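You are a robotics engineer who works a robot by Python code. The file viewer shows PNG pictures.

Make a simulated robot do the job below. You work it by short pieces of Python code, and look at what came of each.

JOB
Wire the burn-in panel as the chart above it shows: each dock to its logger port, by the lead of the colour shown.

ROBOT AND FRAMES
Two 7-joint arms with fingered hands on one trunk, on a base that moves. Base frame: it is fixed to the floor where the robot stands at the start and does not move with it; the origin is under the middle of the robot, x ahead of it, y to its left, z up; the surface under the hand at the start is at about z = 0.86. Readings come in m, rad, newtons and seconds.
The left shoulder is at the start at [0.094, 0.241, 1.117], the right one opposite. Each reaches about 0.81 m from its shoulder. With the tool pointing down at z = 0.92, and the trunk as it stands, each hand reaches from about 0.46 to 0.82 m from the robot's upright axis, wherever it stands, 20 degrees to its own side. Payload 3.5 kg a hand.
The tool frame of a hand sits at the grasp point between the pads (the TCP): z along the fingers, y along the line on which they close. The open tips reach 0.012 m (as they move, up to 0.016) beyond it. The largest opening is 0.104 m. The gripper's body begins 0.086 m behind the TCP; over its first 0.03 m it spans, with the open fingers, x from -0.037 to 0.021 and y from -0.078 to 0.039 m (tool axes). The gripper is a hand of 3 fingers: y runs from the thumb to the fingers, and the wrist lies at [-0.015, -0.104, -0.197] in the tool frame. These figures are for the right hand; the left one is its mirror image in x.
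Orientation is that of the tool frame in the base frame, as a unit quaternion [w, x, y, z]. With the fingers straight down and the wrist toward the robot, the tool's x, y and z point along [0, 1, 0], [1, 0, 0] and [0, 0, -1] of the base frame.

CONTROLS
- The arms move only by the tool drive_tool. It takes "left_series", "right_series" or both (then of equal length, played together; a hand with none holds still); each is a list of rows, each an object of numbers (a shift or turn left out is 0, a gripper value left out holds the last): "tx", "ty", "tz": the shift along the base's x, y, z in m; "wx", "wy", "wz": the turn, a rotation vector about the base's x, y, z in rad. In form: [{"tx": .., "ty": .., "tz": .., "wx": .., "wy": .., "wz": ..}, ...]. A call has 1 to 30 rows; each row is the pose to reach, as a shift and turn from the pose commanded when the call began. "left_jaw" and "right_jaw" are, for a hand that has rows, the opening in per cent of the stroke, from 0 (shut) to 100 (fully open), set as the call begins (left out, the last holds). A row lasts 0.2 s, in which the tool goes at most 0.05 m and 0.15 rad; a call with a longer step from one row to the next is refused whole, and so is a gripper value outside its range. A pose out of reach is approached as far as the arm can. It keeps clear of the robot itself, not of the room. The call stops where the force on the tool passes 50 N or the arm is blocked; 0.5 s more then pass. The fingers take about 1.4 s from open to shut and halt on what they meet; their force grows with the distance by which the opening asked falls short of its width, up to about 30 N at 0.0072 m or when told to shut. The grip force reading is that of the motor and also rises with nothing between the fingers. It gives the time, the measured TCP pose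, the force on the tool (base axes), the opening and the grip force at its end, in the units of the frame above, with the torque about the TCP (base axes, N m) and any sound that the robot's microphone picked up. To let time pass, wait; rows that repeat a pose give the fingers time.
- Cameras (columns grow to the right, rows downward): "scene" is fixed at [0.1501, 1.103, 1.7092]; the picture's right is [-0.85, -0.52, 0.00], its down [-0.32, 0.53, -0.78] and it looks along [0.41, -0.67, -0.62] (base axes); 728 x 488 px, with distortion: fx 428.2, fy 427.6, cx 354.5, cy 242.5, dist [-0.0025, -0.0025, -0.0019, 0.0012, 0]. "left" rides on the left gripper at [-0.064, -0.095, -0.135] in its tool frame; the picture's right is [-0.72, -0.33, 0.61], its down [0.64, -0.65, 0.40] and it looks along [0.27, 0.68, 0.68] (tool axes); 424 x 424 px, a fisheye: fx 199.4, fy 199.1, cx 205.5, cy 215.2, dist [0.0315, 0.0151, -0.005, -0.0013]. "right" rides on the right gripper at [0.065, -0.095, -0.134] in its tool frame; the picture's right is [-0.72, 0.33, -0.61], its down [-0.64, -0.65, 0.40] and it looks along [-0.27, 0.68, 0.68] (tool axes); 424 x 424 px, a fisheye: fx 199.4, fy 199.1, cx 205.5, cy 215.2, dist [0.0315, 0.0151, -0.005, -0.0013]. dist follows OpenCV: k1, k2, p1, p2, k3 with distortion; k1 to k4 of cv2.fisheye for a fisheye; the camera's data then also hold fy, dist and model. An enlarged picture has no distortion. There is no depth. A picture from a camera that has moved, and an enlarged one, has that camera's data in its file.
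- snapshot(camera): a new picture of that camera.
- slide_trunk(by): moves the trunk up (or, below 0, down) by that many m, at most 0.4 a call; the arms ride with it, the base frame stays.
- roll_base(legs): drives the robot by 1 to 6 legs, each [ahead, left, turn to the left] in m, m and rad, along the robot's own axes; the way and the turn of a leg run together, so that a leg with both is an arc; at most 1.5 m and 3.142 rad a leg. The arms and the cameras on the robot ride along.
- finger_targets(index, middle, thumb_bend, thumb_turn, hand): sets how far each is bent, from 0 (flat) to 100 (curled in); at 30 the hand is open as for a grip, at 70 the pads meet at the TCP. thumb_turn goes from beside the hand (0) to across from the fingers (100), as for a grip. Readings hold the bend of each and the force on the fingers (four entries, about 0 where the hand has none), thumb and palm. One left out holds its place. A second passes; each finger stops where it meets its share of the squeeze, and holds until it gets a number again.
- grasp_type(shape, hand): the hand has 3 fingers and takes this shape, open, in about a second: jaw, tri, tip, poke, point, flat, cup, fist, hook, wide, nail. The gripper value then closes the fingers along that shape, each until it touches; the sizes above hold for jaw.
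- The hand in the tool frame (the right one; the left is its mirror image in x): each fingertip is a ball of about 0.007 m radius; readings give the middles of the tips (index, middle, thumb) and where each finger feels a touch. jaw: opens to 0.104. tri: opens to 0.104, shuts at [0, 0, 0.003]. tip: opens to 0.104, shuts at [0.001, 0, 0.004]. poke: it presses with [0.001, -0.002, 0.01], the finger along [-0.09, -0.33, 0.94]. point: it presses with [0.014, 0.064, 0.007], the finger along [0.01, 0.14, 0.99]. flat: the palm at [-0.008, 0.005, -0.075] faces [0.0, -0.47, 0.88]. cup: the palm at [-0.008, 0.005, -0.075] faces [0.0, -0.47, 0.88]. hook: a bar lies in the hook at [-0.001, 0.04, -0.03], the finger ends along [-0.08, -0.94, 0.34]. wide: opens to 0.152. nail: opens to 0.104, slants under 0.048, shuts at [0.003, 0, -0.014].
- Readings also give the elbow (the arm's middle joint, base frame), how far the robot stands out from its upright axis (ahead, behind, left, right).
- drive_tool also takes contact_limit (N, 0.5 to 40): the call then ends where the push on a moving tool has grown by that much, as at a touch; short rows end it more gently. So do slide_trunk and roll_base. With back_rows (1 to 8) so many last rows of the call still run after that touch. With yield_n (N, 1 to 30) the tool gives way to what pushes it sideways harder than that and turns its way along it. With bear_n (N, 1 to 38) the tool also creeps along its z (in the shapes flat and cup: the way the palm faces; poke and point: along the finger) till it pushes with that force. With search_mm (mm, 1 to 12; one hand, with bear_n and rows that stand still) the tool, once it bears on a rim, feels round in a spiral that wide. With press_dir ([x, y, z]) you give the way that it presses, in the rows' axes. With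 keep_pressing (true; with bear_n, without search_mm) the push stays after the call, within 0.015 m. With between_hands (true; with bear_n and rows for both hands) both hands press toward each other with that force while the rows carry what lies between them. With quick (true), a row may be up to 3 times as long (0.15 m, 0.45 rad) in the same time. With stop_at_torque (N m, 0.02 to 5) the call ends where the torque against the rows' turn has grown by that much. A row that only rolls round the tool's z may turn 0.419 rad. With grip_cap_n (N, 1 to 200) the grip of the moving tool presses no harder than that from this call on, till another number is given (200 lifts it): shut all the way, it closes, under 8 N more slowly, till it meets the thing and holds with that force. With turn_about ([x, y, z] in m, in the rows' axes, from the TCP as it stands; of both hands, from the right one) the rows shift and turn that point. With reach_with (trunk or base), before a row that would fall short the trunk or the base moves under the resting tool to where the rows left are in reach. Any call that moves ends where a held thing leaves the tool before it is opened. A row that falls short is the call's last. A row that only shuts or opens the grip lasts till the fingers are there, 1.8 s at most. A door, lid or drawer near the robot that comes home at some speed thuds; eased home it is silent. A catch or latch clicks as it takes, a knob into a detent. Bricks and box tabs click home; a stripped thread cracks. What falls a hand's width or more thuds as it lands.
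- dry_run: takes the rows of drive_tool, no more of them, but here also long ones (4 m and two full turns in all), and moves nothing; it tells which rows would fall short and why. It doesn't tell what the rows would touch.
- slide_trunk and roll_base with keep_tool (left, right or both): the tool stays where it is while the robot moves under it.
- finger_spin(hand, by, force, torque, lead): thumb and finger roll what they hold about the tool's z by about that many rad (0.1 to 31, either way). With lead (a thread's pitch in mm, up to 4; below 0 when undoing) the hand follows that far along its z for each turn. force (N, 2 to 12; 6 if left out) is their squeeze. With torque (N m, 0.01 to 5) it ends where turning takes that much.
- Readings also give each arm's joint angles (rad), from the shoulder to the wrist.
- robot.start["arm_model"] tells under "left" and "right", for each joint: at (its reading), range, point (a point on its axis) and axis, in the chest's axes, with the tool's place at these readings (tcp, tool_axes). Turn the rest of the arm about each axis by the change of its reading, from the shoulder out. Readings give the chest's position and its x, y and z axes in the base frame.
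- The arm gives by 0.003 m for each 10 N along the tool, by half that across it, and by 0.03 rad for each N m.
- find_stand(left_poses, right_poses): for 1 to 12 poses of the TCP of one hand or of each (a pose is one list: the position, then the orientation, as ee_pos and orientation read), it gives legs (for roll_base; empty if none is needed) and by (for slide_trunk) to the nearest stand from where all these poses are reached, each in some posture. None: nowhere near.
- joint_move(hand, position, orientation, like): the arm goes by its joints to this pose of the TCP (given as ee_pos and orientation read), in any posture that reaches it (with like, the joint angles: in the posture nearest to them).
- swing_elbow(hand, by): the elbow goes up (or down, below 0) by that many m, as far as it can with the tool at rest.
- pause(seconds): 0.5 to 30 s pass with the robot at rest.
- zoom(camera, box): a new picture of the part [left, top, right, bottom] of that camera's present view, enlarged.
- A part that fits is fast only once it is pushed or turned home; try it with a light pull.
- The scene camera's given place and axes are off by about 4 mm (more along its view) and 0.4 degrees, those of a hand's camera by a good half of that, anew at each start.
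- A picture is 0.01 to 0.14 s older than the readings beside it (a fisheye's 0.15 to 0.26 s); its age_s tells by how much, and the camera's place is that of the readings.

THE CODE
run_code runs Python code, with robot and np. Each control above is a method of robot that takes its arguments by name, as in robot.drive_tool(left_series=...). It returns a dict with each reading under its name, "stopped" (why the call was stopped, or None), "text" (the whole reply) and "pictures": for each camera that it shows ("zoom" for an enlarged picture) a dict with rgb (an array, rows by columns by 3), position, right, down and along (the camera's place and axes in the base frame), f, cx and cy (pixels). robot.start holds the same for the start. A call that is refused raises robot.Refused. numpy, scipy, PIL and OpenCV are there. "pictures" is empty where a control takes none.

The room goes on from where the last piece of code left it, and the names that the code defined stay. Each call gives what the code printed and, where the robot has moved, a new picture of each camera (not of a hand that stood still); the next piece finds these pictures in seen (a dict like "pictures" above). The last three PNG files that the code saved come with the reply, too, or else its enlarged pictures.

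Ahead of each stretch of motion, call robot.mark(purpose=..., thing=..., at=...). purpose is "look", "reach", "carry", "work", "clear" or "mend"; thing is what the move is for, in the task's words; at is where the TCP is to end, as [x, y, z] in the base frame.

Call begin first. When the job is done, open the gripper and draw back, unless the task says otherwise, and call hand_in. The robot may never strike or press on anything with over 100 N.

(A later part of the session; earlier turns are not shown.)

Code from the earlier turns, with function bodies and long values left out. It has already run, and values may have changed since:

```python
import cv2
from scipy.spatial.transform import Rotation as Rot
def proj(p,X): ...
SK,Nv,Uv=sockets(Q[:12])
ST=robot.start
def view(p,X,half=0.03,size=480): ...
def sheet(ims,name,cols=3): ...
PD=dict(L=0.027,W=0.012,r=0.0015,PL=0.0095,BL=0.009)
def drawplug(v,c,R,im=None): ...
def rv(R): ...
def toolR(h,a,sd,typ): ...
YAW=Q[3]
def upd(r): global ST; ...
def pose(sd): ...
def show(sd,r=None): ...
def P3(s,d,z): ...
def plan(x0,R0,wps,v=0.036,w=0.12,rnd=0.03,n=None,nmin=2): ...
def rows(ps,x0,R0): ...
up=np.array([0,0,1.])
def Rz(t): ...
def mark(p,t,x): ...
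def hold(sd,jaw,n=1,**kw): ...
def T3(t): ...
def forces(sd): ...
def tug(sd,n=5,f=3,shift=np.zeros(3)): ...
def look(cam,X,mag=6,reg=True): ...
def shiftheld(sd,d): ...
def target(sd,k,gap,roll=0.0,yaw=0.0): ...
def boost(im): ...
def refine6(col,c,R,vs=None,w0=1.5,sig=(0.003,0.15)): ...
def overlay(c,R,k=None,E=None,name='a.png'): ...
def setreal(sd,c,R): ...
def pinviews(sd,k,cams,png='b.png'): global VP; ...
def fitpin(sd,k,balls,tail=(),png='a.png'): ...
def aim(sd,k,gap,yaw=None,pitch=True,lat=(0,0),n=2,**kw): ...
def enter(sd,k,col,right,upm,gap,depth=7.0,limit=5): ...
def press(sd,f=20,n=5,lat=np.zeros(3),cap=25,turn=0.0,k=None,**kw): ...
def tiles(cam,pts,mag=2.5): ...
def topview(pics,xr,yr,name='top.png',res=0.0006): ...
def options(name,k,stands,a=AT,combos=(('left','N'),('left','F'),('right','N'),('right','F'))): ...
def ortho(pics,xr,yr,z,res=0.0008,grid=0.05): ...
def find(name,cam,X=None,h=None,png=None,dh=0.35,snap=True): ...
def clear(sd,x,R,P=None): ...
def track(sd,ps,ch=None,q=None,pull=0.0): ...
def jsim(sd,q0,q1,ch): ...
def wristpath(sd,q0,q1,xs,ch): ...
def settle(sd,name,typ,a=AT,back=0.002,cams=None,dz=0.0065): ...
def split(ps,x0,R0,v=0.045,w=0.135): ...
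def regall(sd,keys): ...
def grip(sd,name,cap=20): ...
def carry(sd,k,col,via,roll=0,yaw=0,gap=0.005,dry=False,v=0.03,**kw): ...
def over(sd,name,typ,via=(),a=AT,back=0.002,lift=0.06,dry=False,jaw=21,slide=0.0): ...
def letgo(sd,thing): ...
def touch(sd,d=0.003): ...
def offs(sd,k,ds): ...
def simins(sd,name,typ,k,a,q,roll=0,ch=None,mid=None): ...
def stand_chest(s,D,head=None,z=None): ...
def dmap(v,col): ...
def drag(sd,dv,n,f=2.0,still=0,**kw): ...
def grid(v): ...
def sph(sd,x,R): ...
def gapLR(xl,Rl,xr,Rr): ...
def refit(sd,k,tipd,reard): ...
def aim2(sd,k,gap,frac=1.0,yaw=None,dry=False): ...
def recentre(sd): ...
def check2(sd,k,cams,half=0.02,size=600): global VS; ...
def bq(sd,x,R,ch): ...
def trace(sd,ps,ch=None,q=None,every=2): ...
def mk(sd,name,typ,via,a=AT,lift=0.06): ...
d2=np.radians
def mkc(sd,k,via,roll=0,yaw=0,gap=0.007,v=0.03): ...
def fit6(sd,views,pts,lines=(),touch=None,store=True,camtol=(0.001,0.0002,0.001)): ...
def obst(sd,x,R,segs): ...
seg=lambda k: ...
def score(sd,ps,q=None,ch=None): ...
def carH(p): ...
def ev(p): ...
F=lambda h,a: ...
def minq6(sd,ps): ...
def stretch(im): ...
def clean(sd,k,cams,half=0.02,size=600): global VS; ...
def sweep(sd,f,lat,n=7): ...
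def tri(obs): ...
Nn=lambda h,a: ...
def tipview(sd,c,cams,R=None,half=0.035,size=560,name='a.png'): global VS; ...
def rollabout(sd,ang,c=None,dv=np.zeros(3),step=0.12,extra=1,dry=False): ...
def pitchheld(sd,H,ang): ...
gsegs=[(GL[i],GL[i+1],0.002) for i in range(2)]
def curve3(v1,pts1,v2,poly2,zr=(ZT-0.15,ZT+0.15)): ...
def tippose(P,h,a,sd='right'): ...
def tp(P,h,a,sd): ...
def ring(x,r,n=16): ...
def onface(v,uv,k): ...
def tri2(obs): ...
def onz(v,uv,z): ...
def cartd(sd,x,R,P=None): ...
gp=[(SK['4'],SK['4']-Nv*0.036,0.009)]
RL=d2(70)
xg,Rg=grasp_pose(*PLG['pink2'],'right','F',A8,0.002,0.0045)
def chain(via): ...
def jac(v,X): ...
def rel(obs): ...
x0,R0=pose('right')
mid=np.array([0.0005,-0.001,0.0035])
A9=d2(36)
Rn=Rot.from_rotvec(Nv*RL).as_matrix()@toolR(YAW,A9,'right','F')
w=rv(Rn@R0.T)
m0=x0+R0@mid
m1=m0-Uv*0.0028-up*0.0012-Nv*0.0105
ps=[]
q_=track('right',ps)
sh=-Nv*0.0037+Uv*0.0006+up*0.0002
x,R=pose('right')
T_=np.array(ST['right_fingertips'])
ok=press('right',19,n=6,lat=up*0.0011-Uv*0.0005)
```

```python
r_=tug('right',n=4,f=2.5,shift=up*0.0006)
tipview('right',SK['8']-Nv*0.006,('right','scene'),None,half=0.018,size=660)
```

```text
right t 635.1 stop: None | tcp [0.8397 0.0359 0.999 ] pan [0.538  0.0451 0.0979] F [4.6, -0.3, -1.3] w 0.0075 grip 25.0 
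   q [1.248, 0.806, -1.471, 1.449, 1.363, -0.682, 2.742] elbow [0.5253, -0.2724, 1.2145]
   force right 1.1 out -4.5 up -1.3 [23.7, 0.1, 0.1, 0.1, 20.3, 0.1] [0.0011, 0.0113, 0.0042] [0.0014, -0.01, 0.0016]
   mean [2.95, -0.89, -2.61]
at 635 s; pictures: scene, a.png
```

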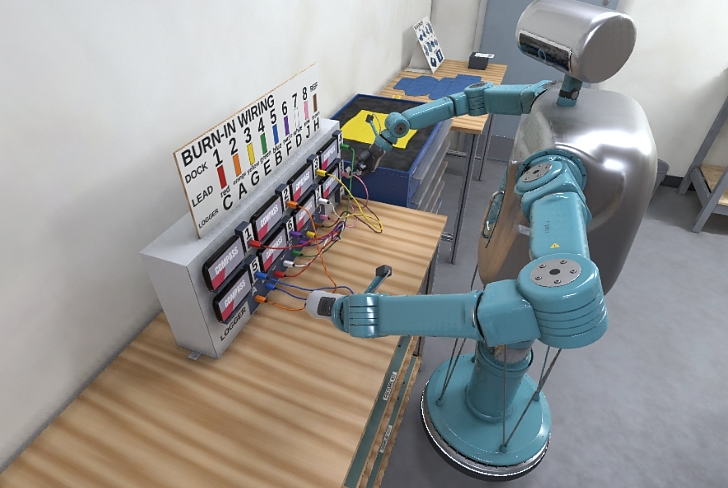

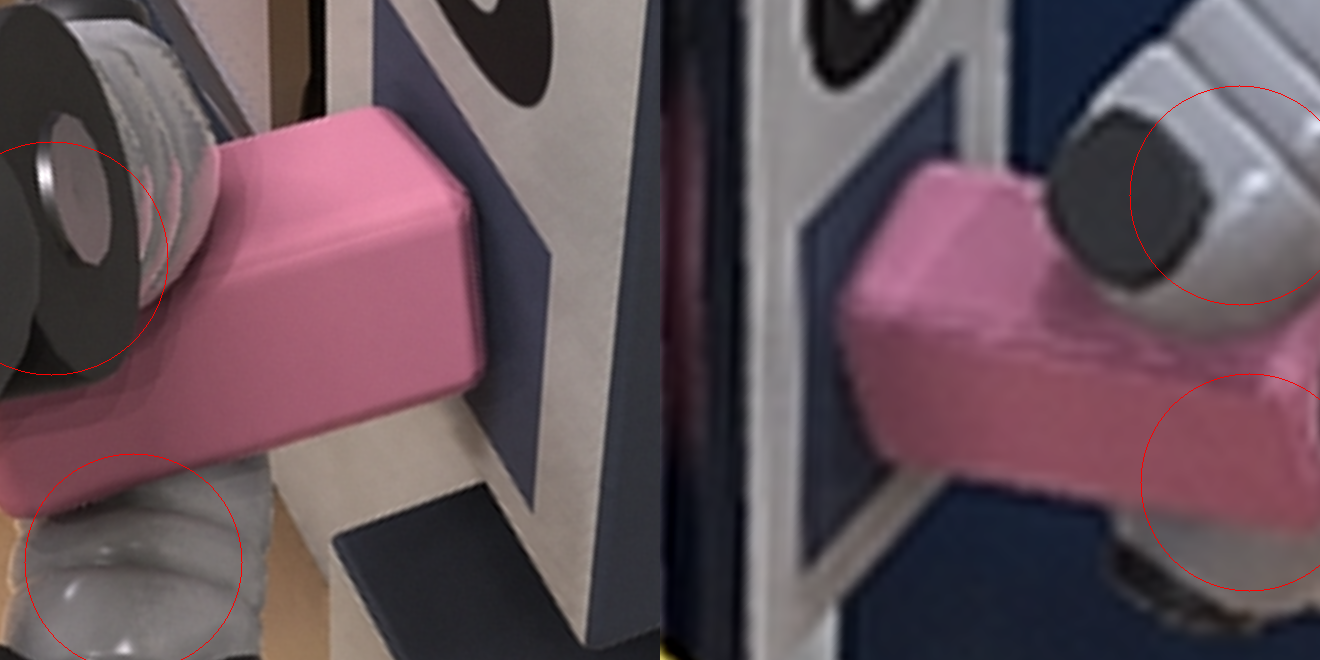

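```python
w0=letgo('right','pink plug in dock 8')
def grid(keys,cams,name,half=0.026,size=300):
    ims=[]
    for cm in cams:
        for k_ in keys:
            c=SK[k_]-Nv*PD['L']/2;v=view(look(cm,c),c,half,size);im=drawplug(v,c,Rz(YAW),stretch(v['rgb']))
            cv2.putText(im,k_+' '+cm,(5,20),cv2.FONT_HERSHEY_SIMPLEX,0.6,(255,255,0),2);ims.append(im)
    sheet(ims,name,len(keys))
grid('ABCDE',('scene','left','right'),'a.png',size=390)
grid('FGHJ',('scene','left','right'),'b.png',size=390)
```

```text
right t 637.0 stop: None | tcp [0.8409 0.0364 0.9988] pan [0.5377 0.0439 0.0977] F [0.0, -0.1, -0.3] w 0.023 grip 0.1 
   q [1.244, 0.806, -1.47, 1.449, 1.367, -0.681, 2.735] elbow [0.5246, -0.2712, 1.2154]
   fingers [0.0, 0.0, 0.0, 0.0, 0.0, 0.1] [[0.0016, 0.0191, 0.0046], [-0.0087, -0.0041, -0.0487], [0.0002, -0.0192, 0.0029]]
at 637 s; pictures: scene, right, a.png, b.png
```

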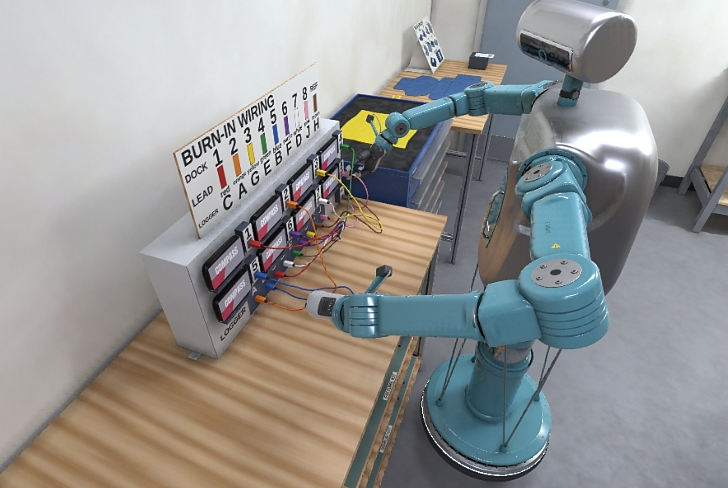

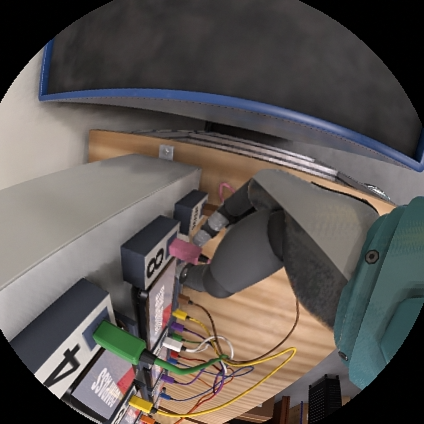

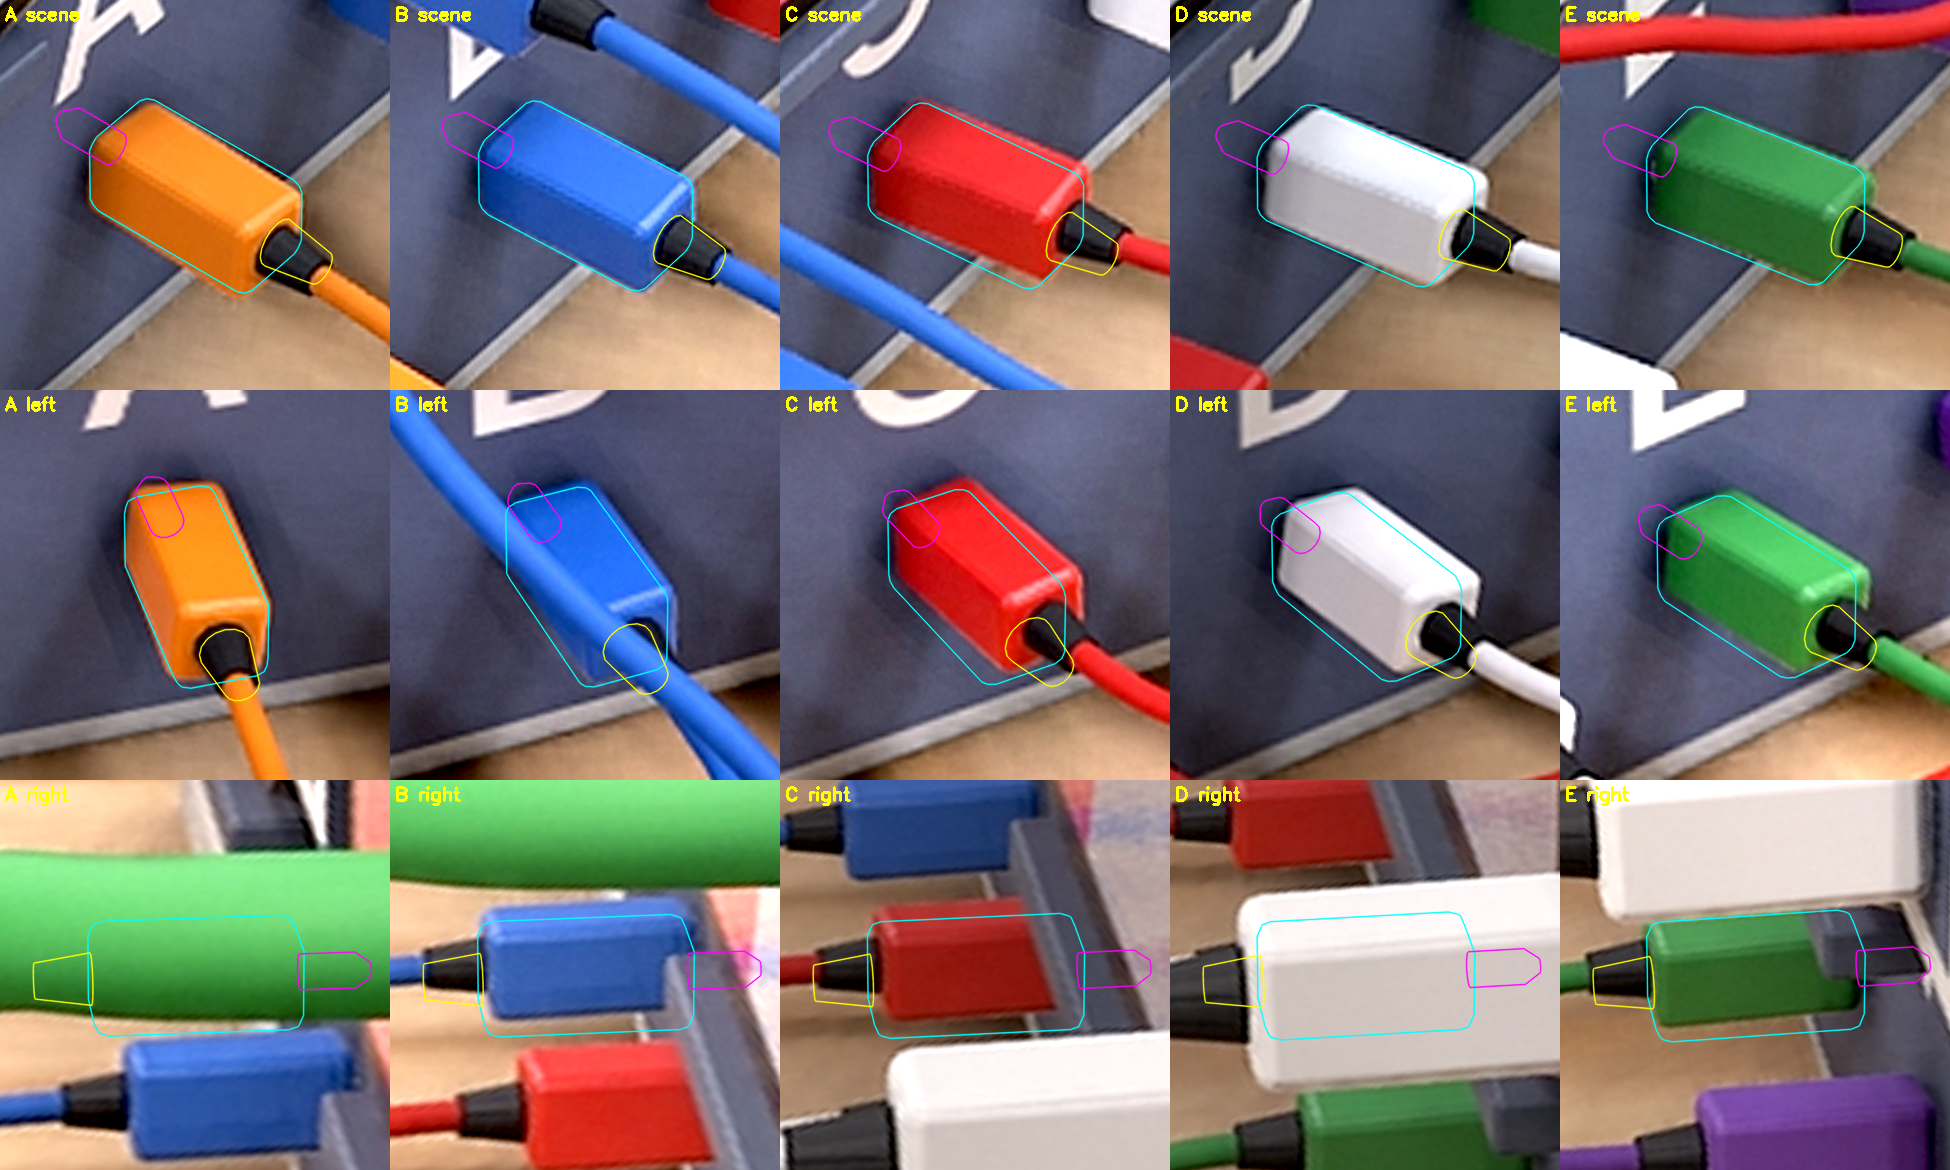

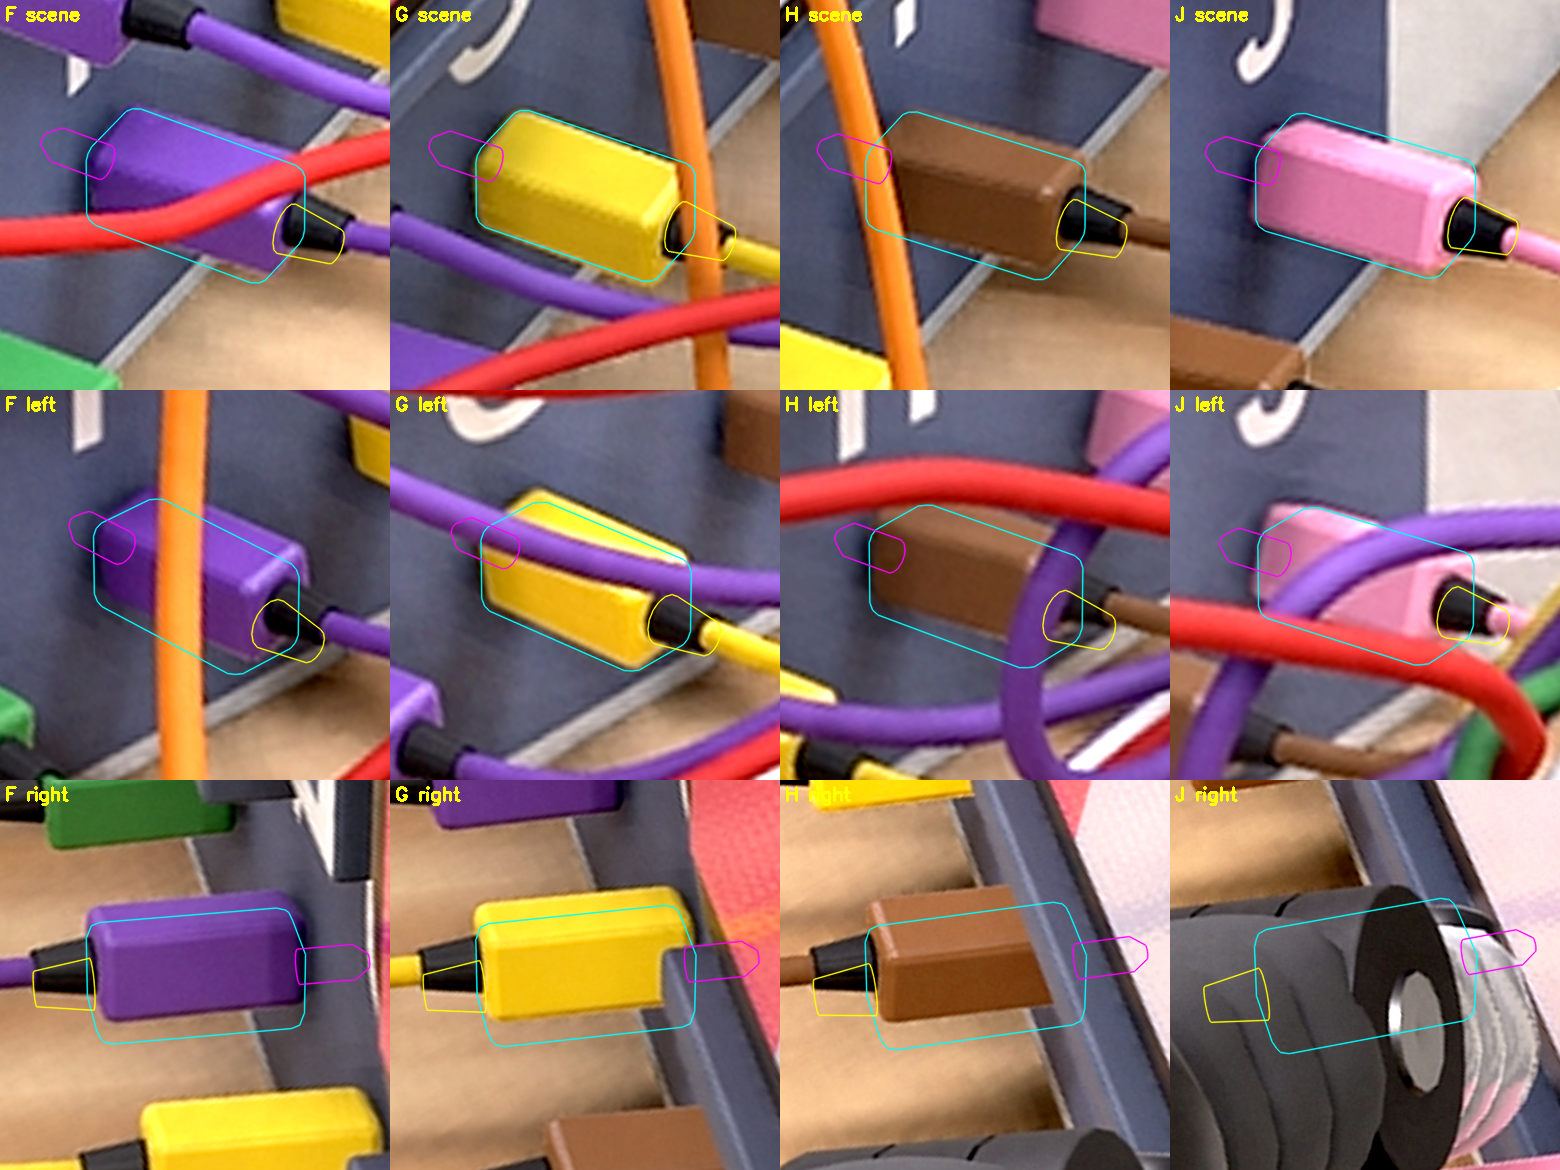

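```python
x0,R0=pose('right')
Rend=Rot.from_rotvec(Nv*d2(55)).as_matrix()@toolR(YAW,d2(25),'right','F')
W=[(x0-R0[:,2]*0.05,R0),(P3(0.575,0.23,1.07),Rend)]
ps=split(plan(x0,R0,W,rnd=0.03),x0,R0,w=0.148);ps+=[ps[-1]]*2
q_=track('right',ps);cd=min(cartd('right',*p) for p in ps);gd=min(min(o[0] for o in obst('right',*p,gsegs+gp)) for p in ps);print(cd,gd)
if cd>0.02 and gd>0.015:
    mark('clear','pink plug in dock 8',ps[-1][0])
    upd(robot.drive_tool(right_series=rows(ps,x0,R0)));show('right');forces('right')
    grid('12345',('scene','left','right'),'a.png',size=390)
    grid('678RD',('scene','left','right'),'b.png',size=390)
```

```text
track: err 0.0000 margin 0.11 (end 0.11) elbow z 1.215 panel 0.017 bench 0.098 [ 1.41  1.28 -1.47  2.24  1.29 -1.11  2.9 ]
0.015508893701405301 0.036
at 637 s; pictures: none, as the robot has not moved
```

```python
wb=rv(Rg@R0.T)
for f in (0.12,0.25):
  for P_ in (P3(0.56,0.17,1.07),P3(0.555,0.20,1.06)):
    W=[(x0-R0[:,2]*0.035+up*0.003,R0),(P_,Rot.from_rotvec(wb*f).as_matrix()@R0)]
    ps=split(plan(x0,R0,W,rnd=0.03),x0,R0,w=0.148);ps+=[ps[-1]]*2
    q_=track('right',ps);print(f,len(ps),[round(float(cartd('right',*p)),3) for p in ps],min(min(o[0] for o in obst('right',*p,gsegs+gp)) for p in ps))
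```

```text
track: err 0.0000 margin 0.26 (end 0.47) elbow z 1.215 panel 0.017 bench 0.099 [ 1.25  1.25 -1.45  2.02  1.36 -0.62  2.53]
0.12 9 [0.034, 0.023, 0.027, 0.037, 0.049, 0.057, 0.061, 0.061, 0.061] 0.035
  track: err 0.0000 margin 0.26 (end 0.36) elbow z 1.215 panel 0.017 bench 0.099 [ 1.22  1.31 -1.48  2.13  1.23 -0.59  2.64]
0.12 10 [0.034, 0.023, 0.024, 0.03, 0.038, 0.046, 0.052, 0.055, 0.055, 0.055] 0.035
  track: err 0.0000 margin 0.27 (end 0.62) elbow z 1.215 panel 0.017 bench 0.099 [ 1.19  1.24 -1.4   1.89  1.71 -0.56  1.79]
0.25 12 [0.033, 0.022, 0.022, 0.026, 0.031, 0.039, 0.047, 0.056, 0.062, 0.065, 0.065, 0.065] 0.036
  track: err 0.0000 margin 0.27 (end 0.51) elbow z 1.215 panel 0.017 bench 0.099 [ 1.18  1.3  -1.45  2.    1.61 -0.49  1.87]
0.25 12 [0.033, 0.022, 0.021, 0.025, 0.029, 0.035, 0.042, 0.05, 0.055, 0.058, 0.058, 0.058] 0.036
at 637 s; pictures: none, as the robot has not moved
```

```python
W=[(x0-R0[:,2]*0.035+up*0.005,R0),(P3(0.555,0.20,1.075),Rot.from_rotvec(wb*0.15).as_matrix()@R0)]
ps=split(plan(x0,R0,W,rnd=0.03),x0,R0,w=0.148);ps+=[ps[-1]]*2
mark('clear','pink plug in dock 8',ps[-1][0])
upd(robot.drive_tool(right_series=rows(ps,x0,R0)));show('right');forces('right');show('left')
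grid('12345',('scene','left','right'),'a.png',size=390)
grid('678RD',('scene','left','right'),'b.png',size=390)
```

```text
right t 639.2 stop: None | tcp [ 0.6877 -0.0083  1.0754] pan [0.5549 0.2025 0.1743] F [-0.8, -0.2, -1.0] w 0.0225 grip 0.0 
   q [1.192, 1.332, -1.412, 2.135, 1.325, -0.6, 2.477] elbow [0.4227, -0.3804, 1.2573]
   force right 0.1 out 0.8 up -1.0 [0.1, 0.0, 0.0, 0.0, 0.1, 0.1] [0.0007, 0.0179, 0.0041] [0.0002, -0.0192, 0.0029]
left t 639.2 stop: None | tcp [0.5085 0.6101 1.049 ] pan [-0.0854  0.2706  0.1479] F [-0.3, -0.3, 0.4] w 0.0209 grip 0.0 
   q [0.955, 1.766, -1.333, 1.838, 2.461, -0.463, -0.276] elbow [0.1256, 0.6525, 1.3254]
at 639 s; pictures: scene, right, a.png, b.png
```

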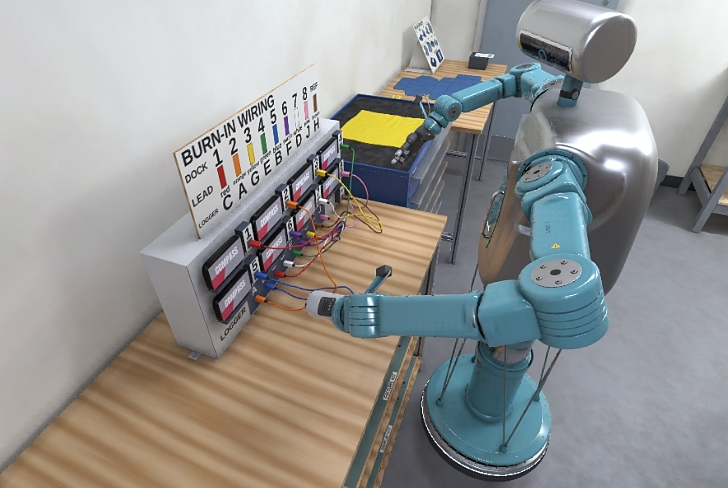

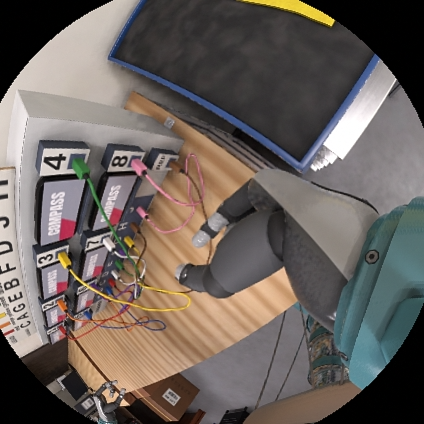

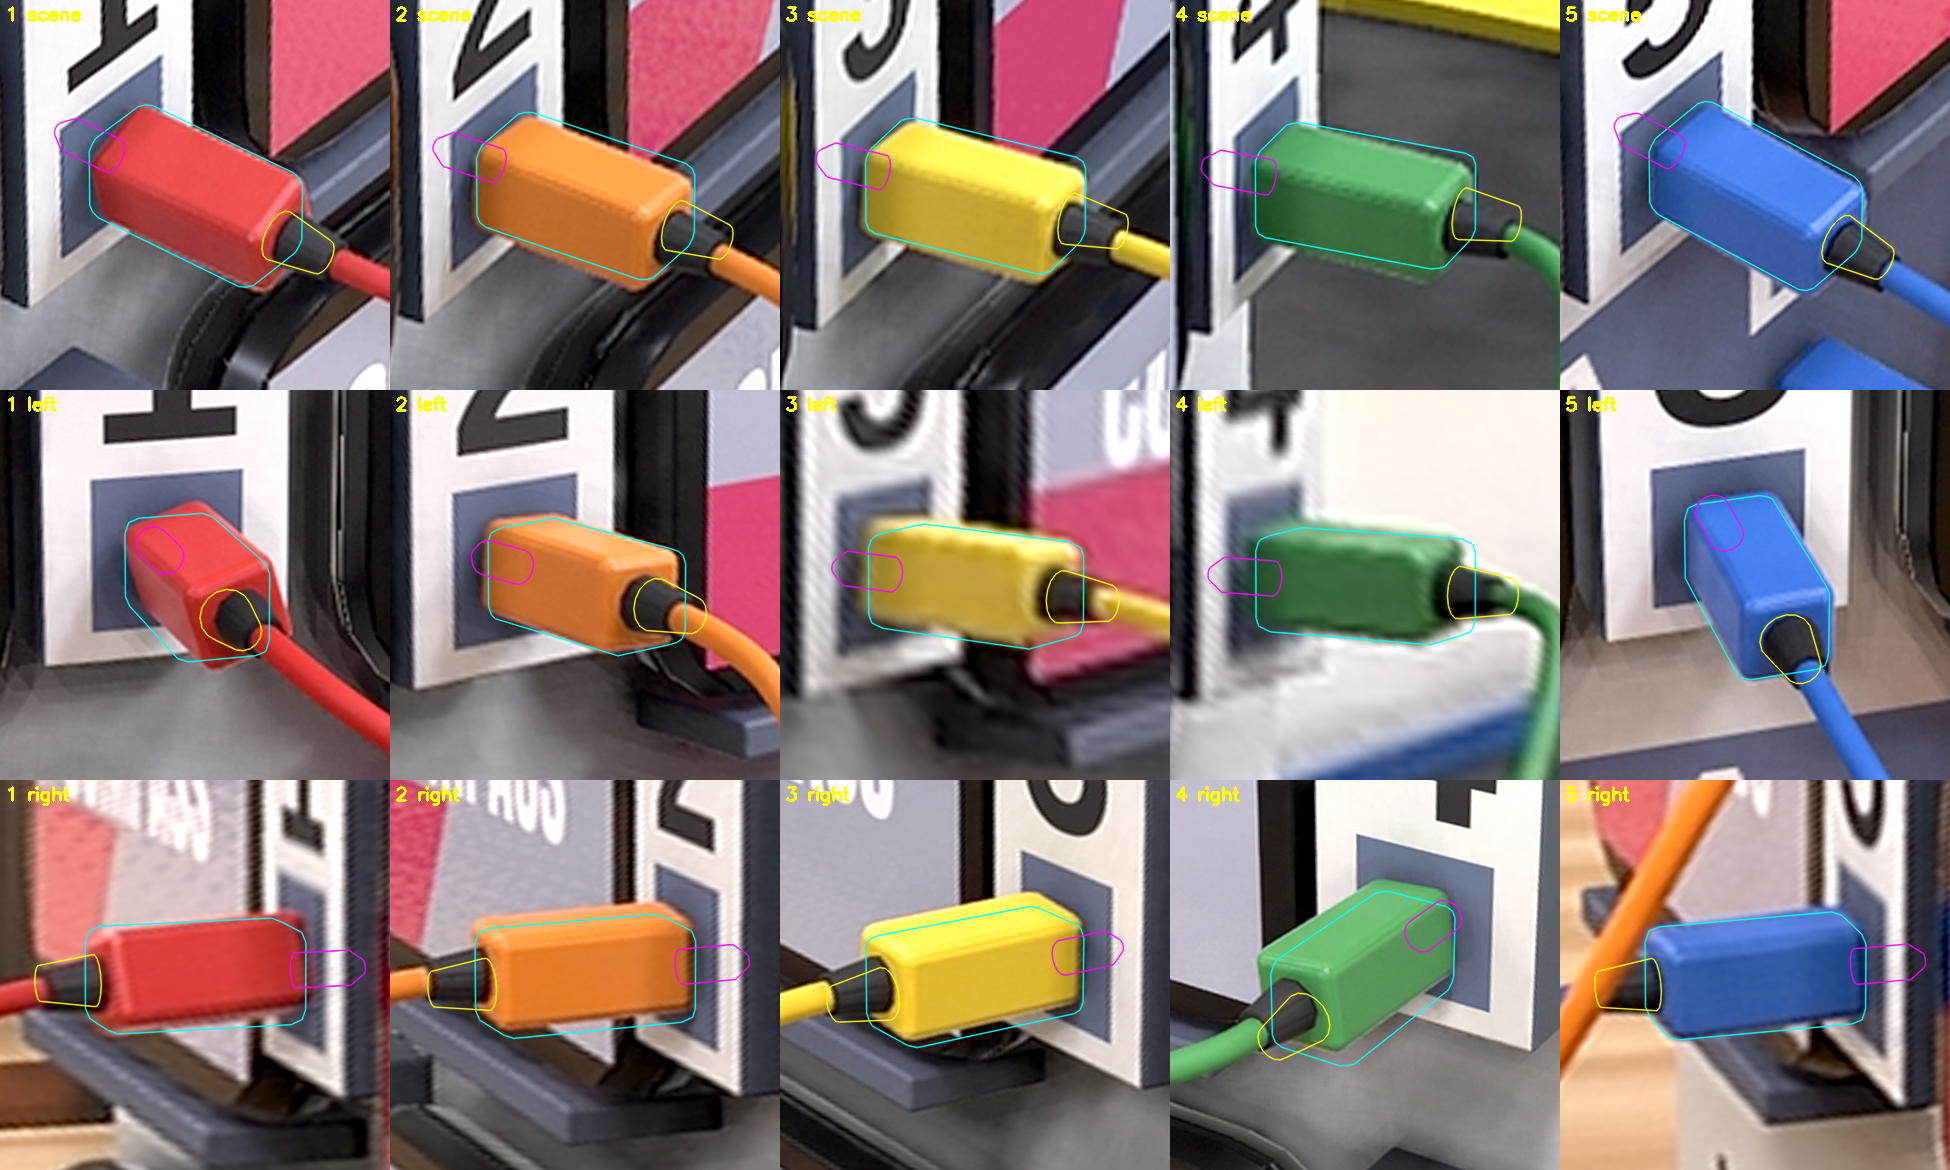

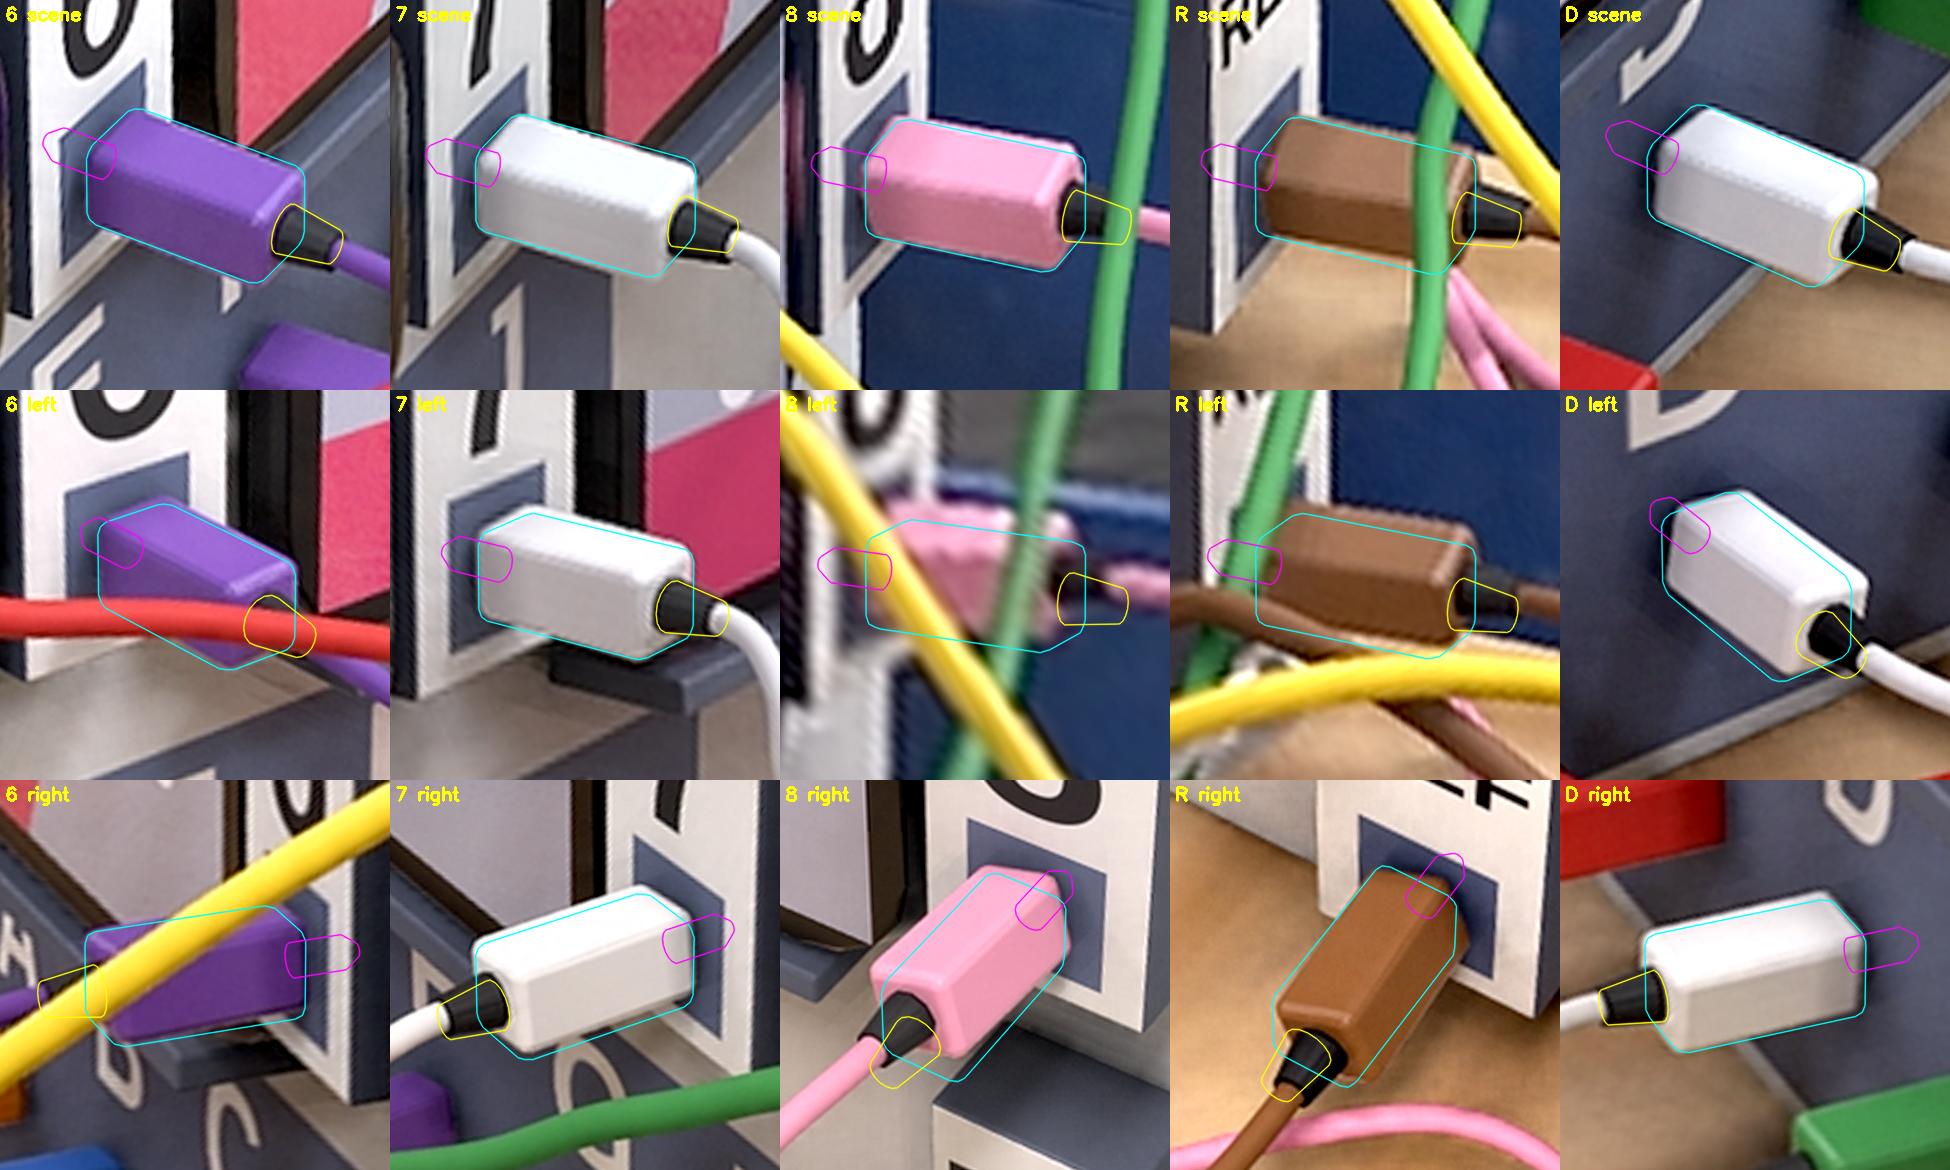

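```python
grid('CDEFJ',('right',),'a.png',size=390)
Xc=P3(0.25,0.03,1.07)
v1=view(look('scene',Xc,mag=2.4),Xc,0.33,1000)
Xc=P3(0.25,0.03,1.03);v2=view(look('left',Xc,mag=1.5),Xc,0.33,1000)
sheet([v1['rgb'],v2['rgb']],'b.png',2)
```

```text
at 639 s; pictures: a.png, b.png
```

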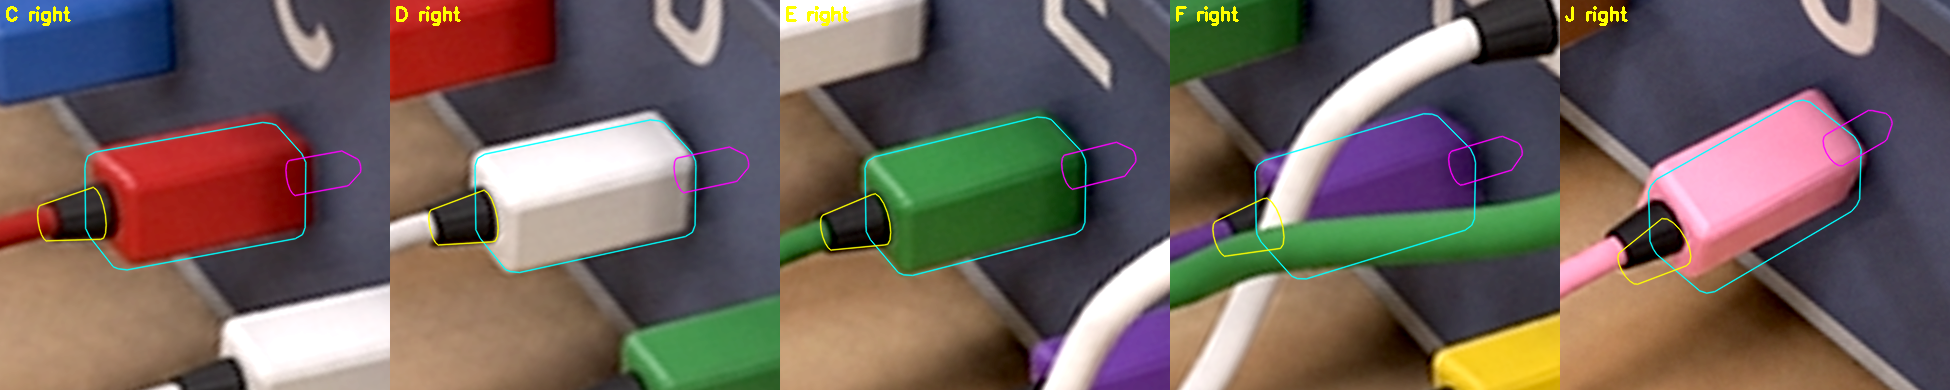

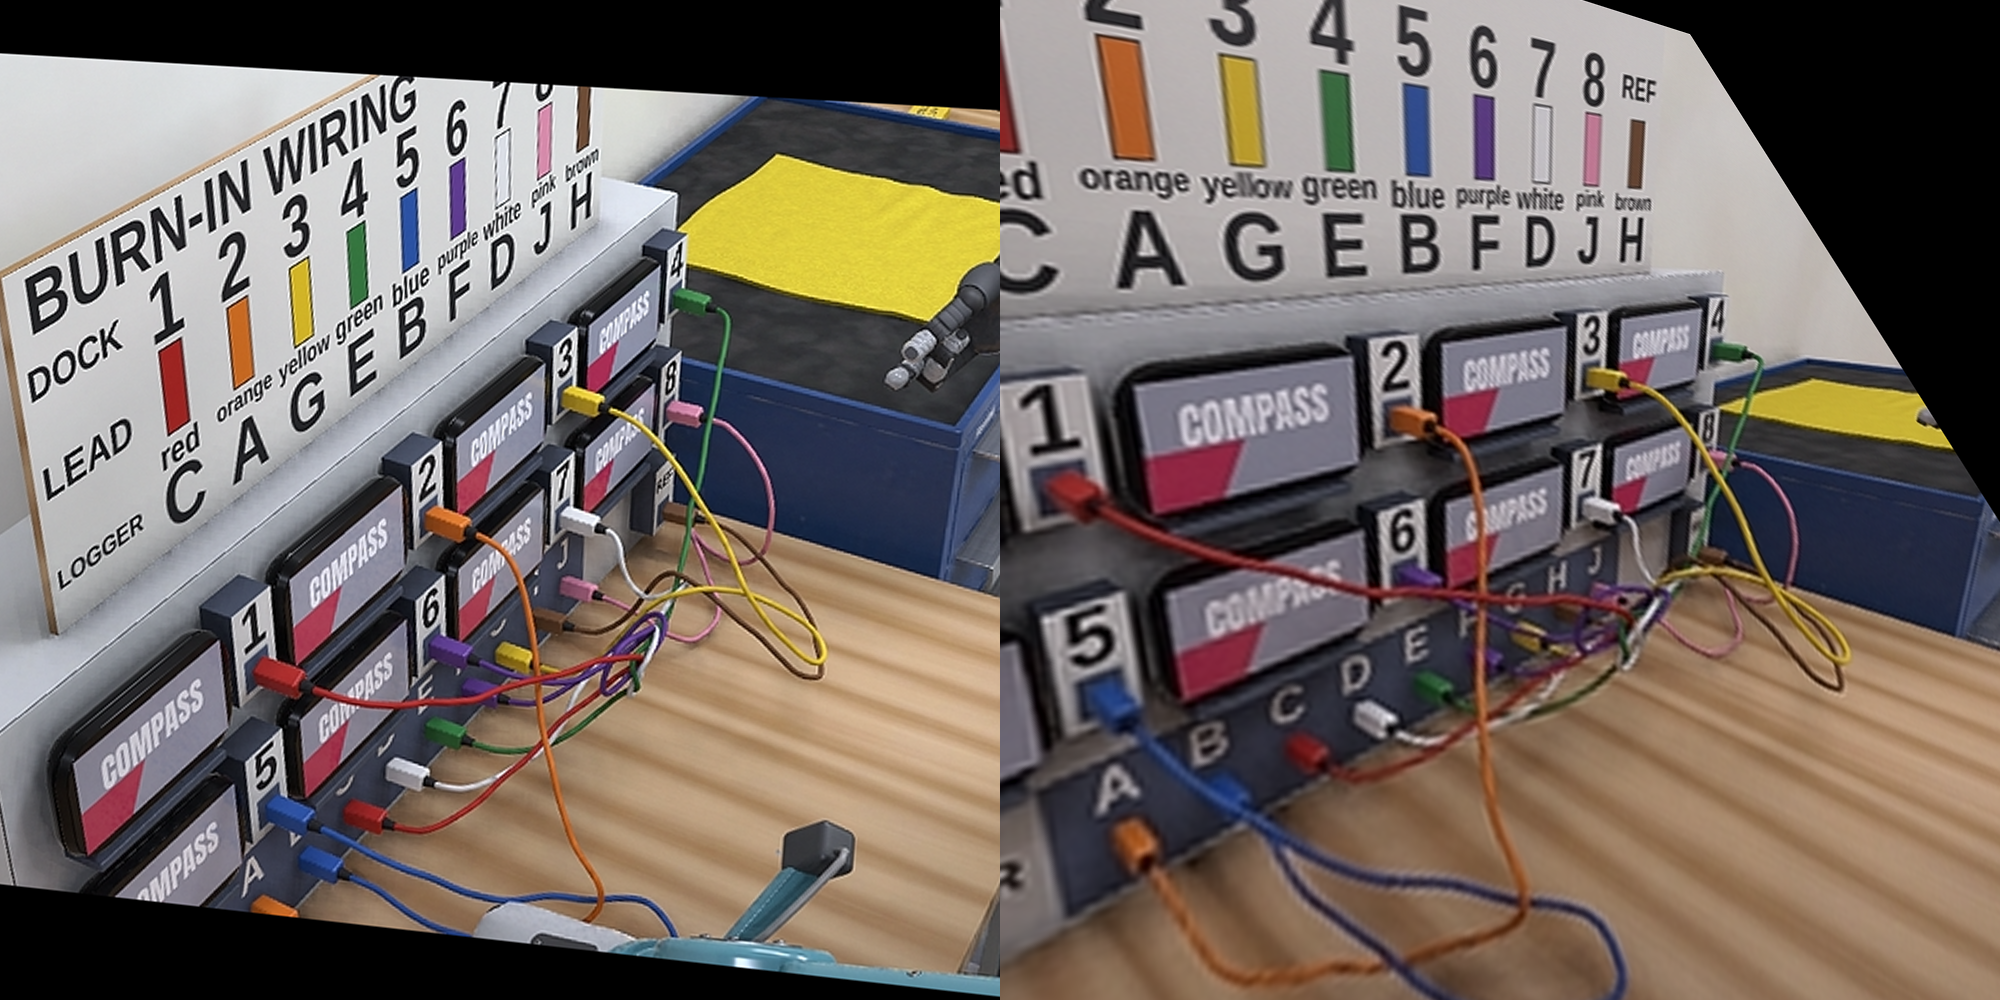

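```python
VV={};ims=[]
for cm in ('right','scene','left'):
    for k_ in 'BCDE':
        c=SK[k_]-Nv*0.016;v=view(look(cm,c),c,0.022,490);VV[k_,cm]=v;im=v['rgb'].copy()
        for dd in (0,0.028):
            Q=[proj(v,SK[k_]-Nv*dd+Uv*a*0.0065+up*b*0.0065) for a,b in ((-1,1),(1,1),(1,-1),(-1,-1))]
            for p in Q: cv2.circle(im,tuple(int(t) for t in p),2,(255,0,255),-1)
        ims.append(im)
sheet(ims,'a.png',4)
for cm in ('right','scene','left'): print(cm,jac(VV['D',cm],SK['D']).round(1).tolist())
```

```text
right [[4.5, 0.1, -10.1], [5.0, -9.6, 2.1]]
scene [[6.2, -0.1, 9.2], [-6.0, -8.4, 4.0]]
left [[9.0, -0.1, 6.2], [-3.5, -9.1, 4.9]]
at 639 s; pictures: a.png
```

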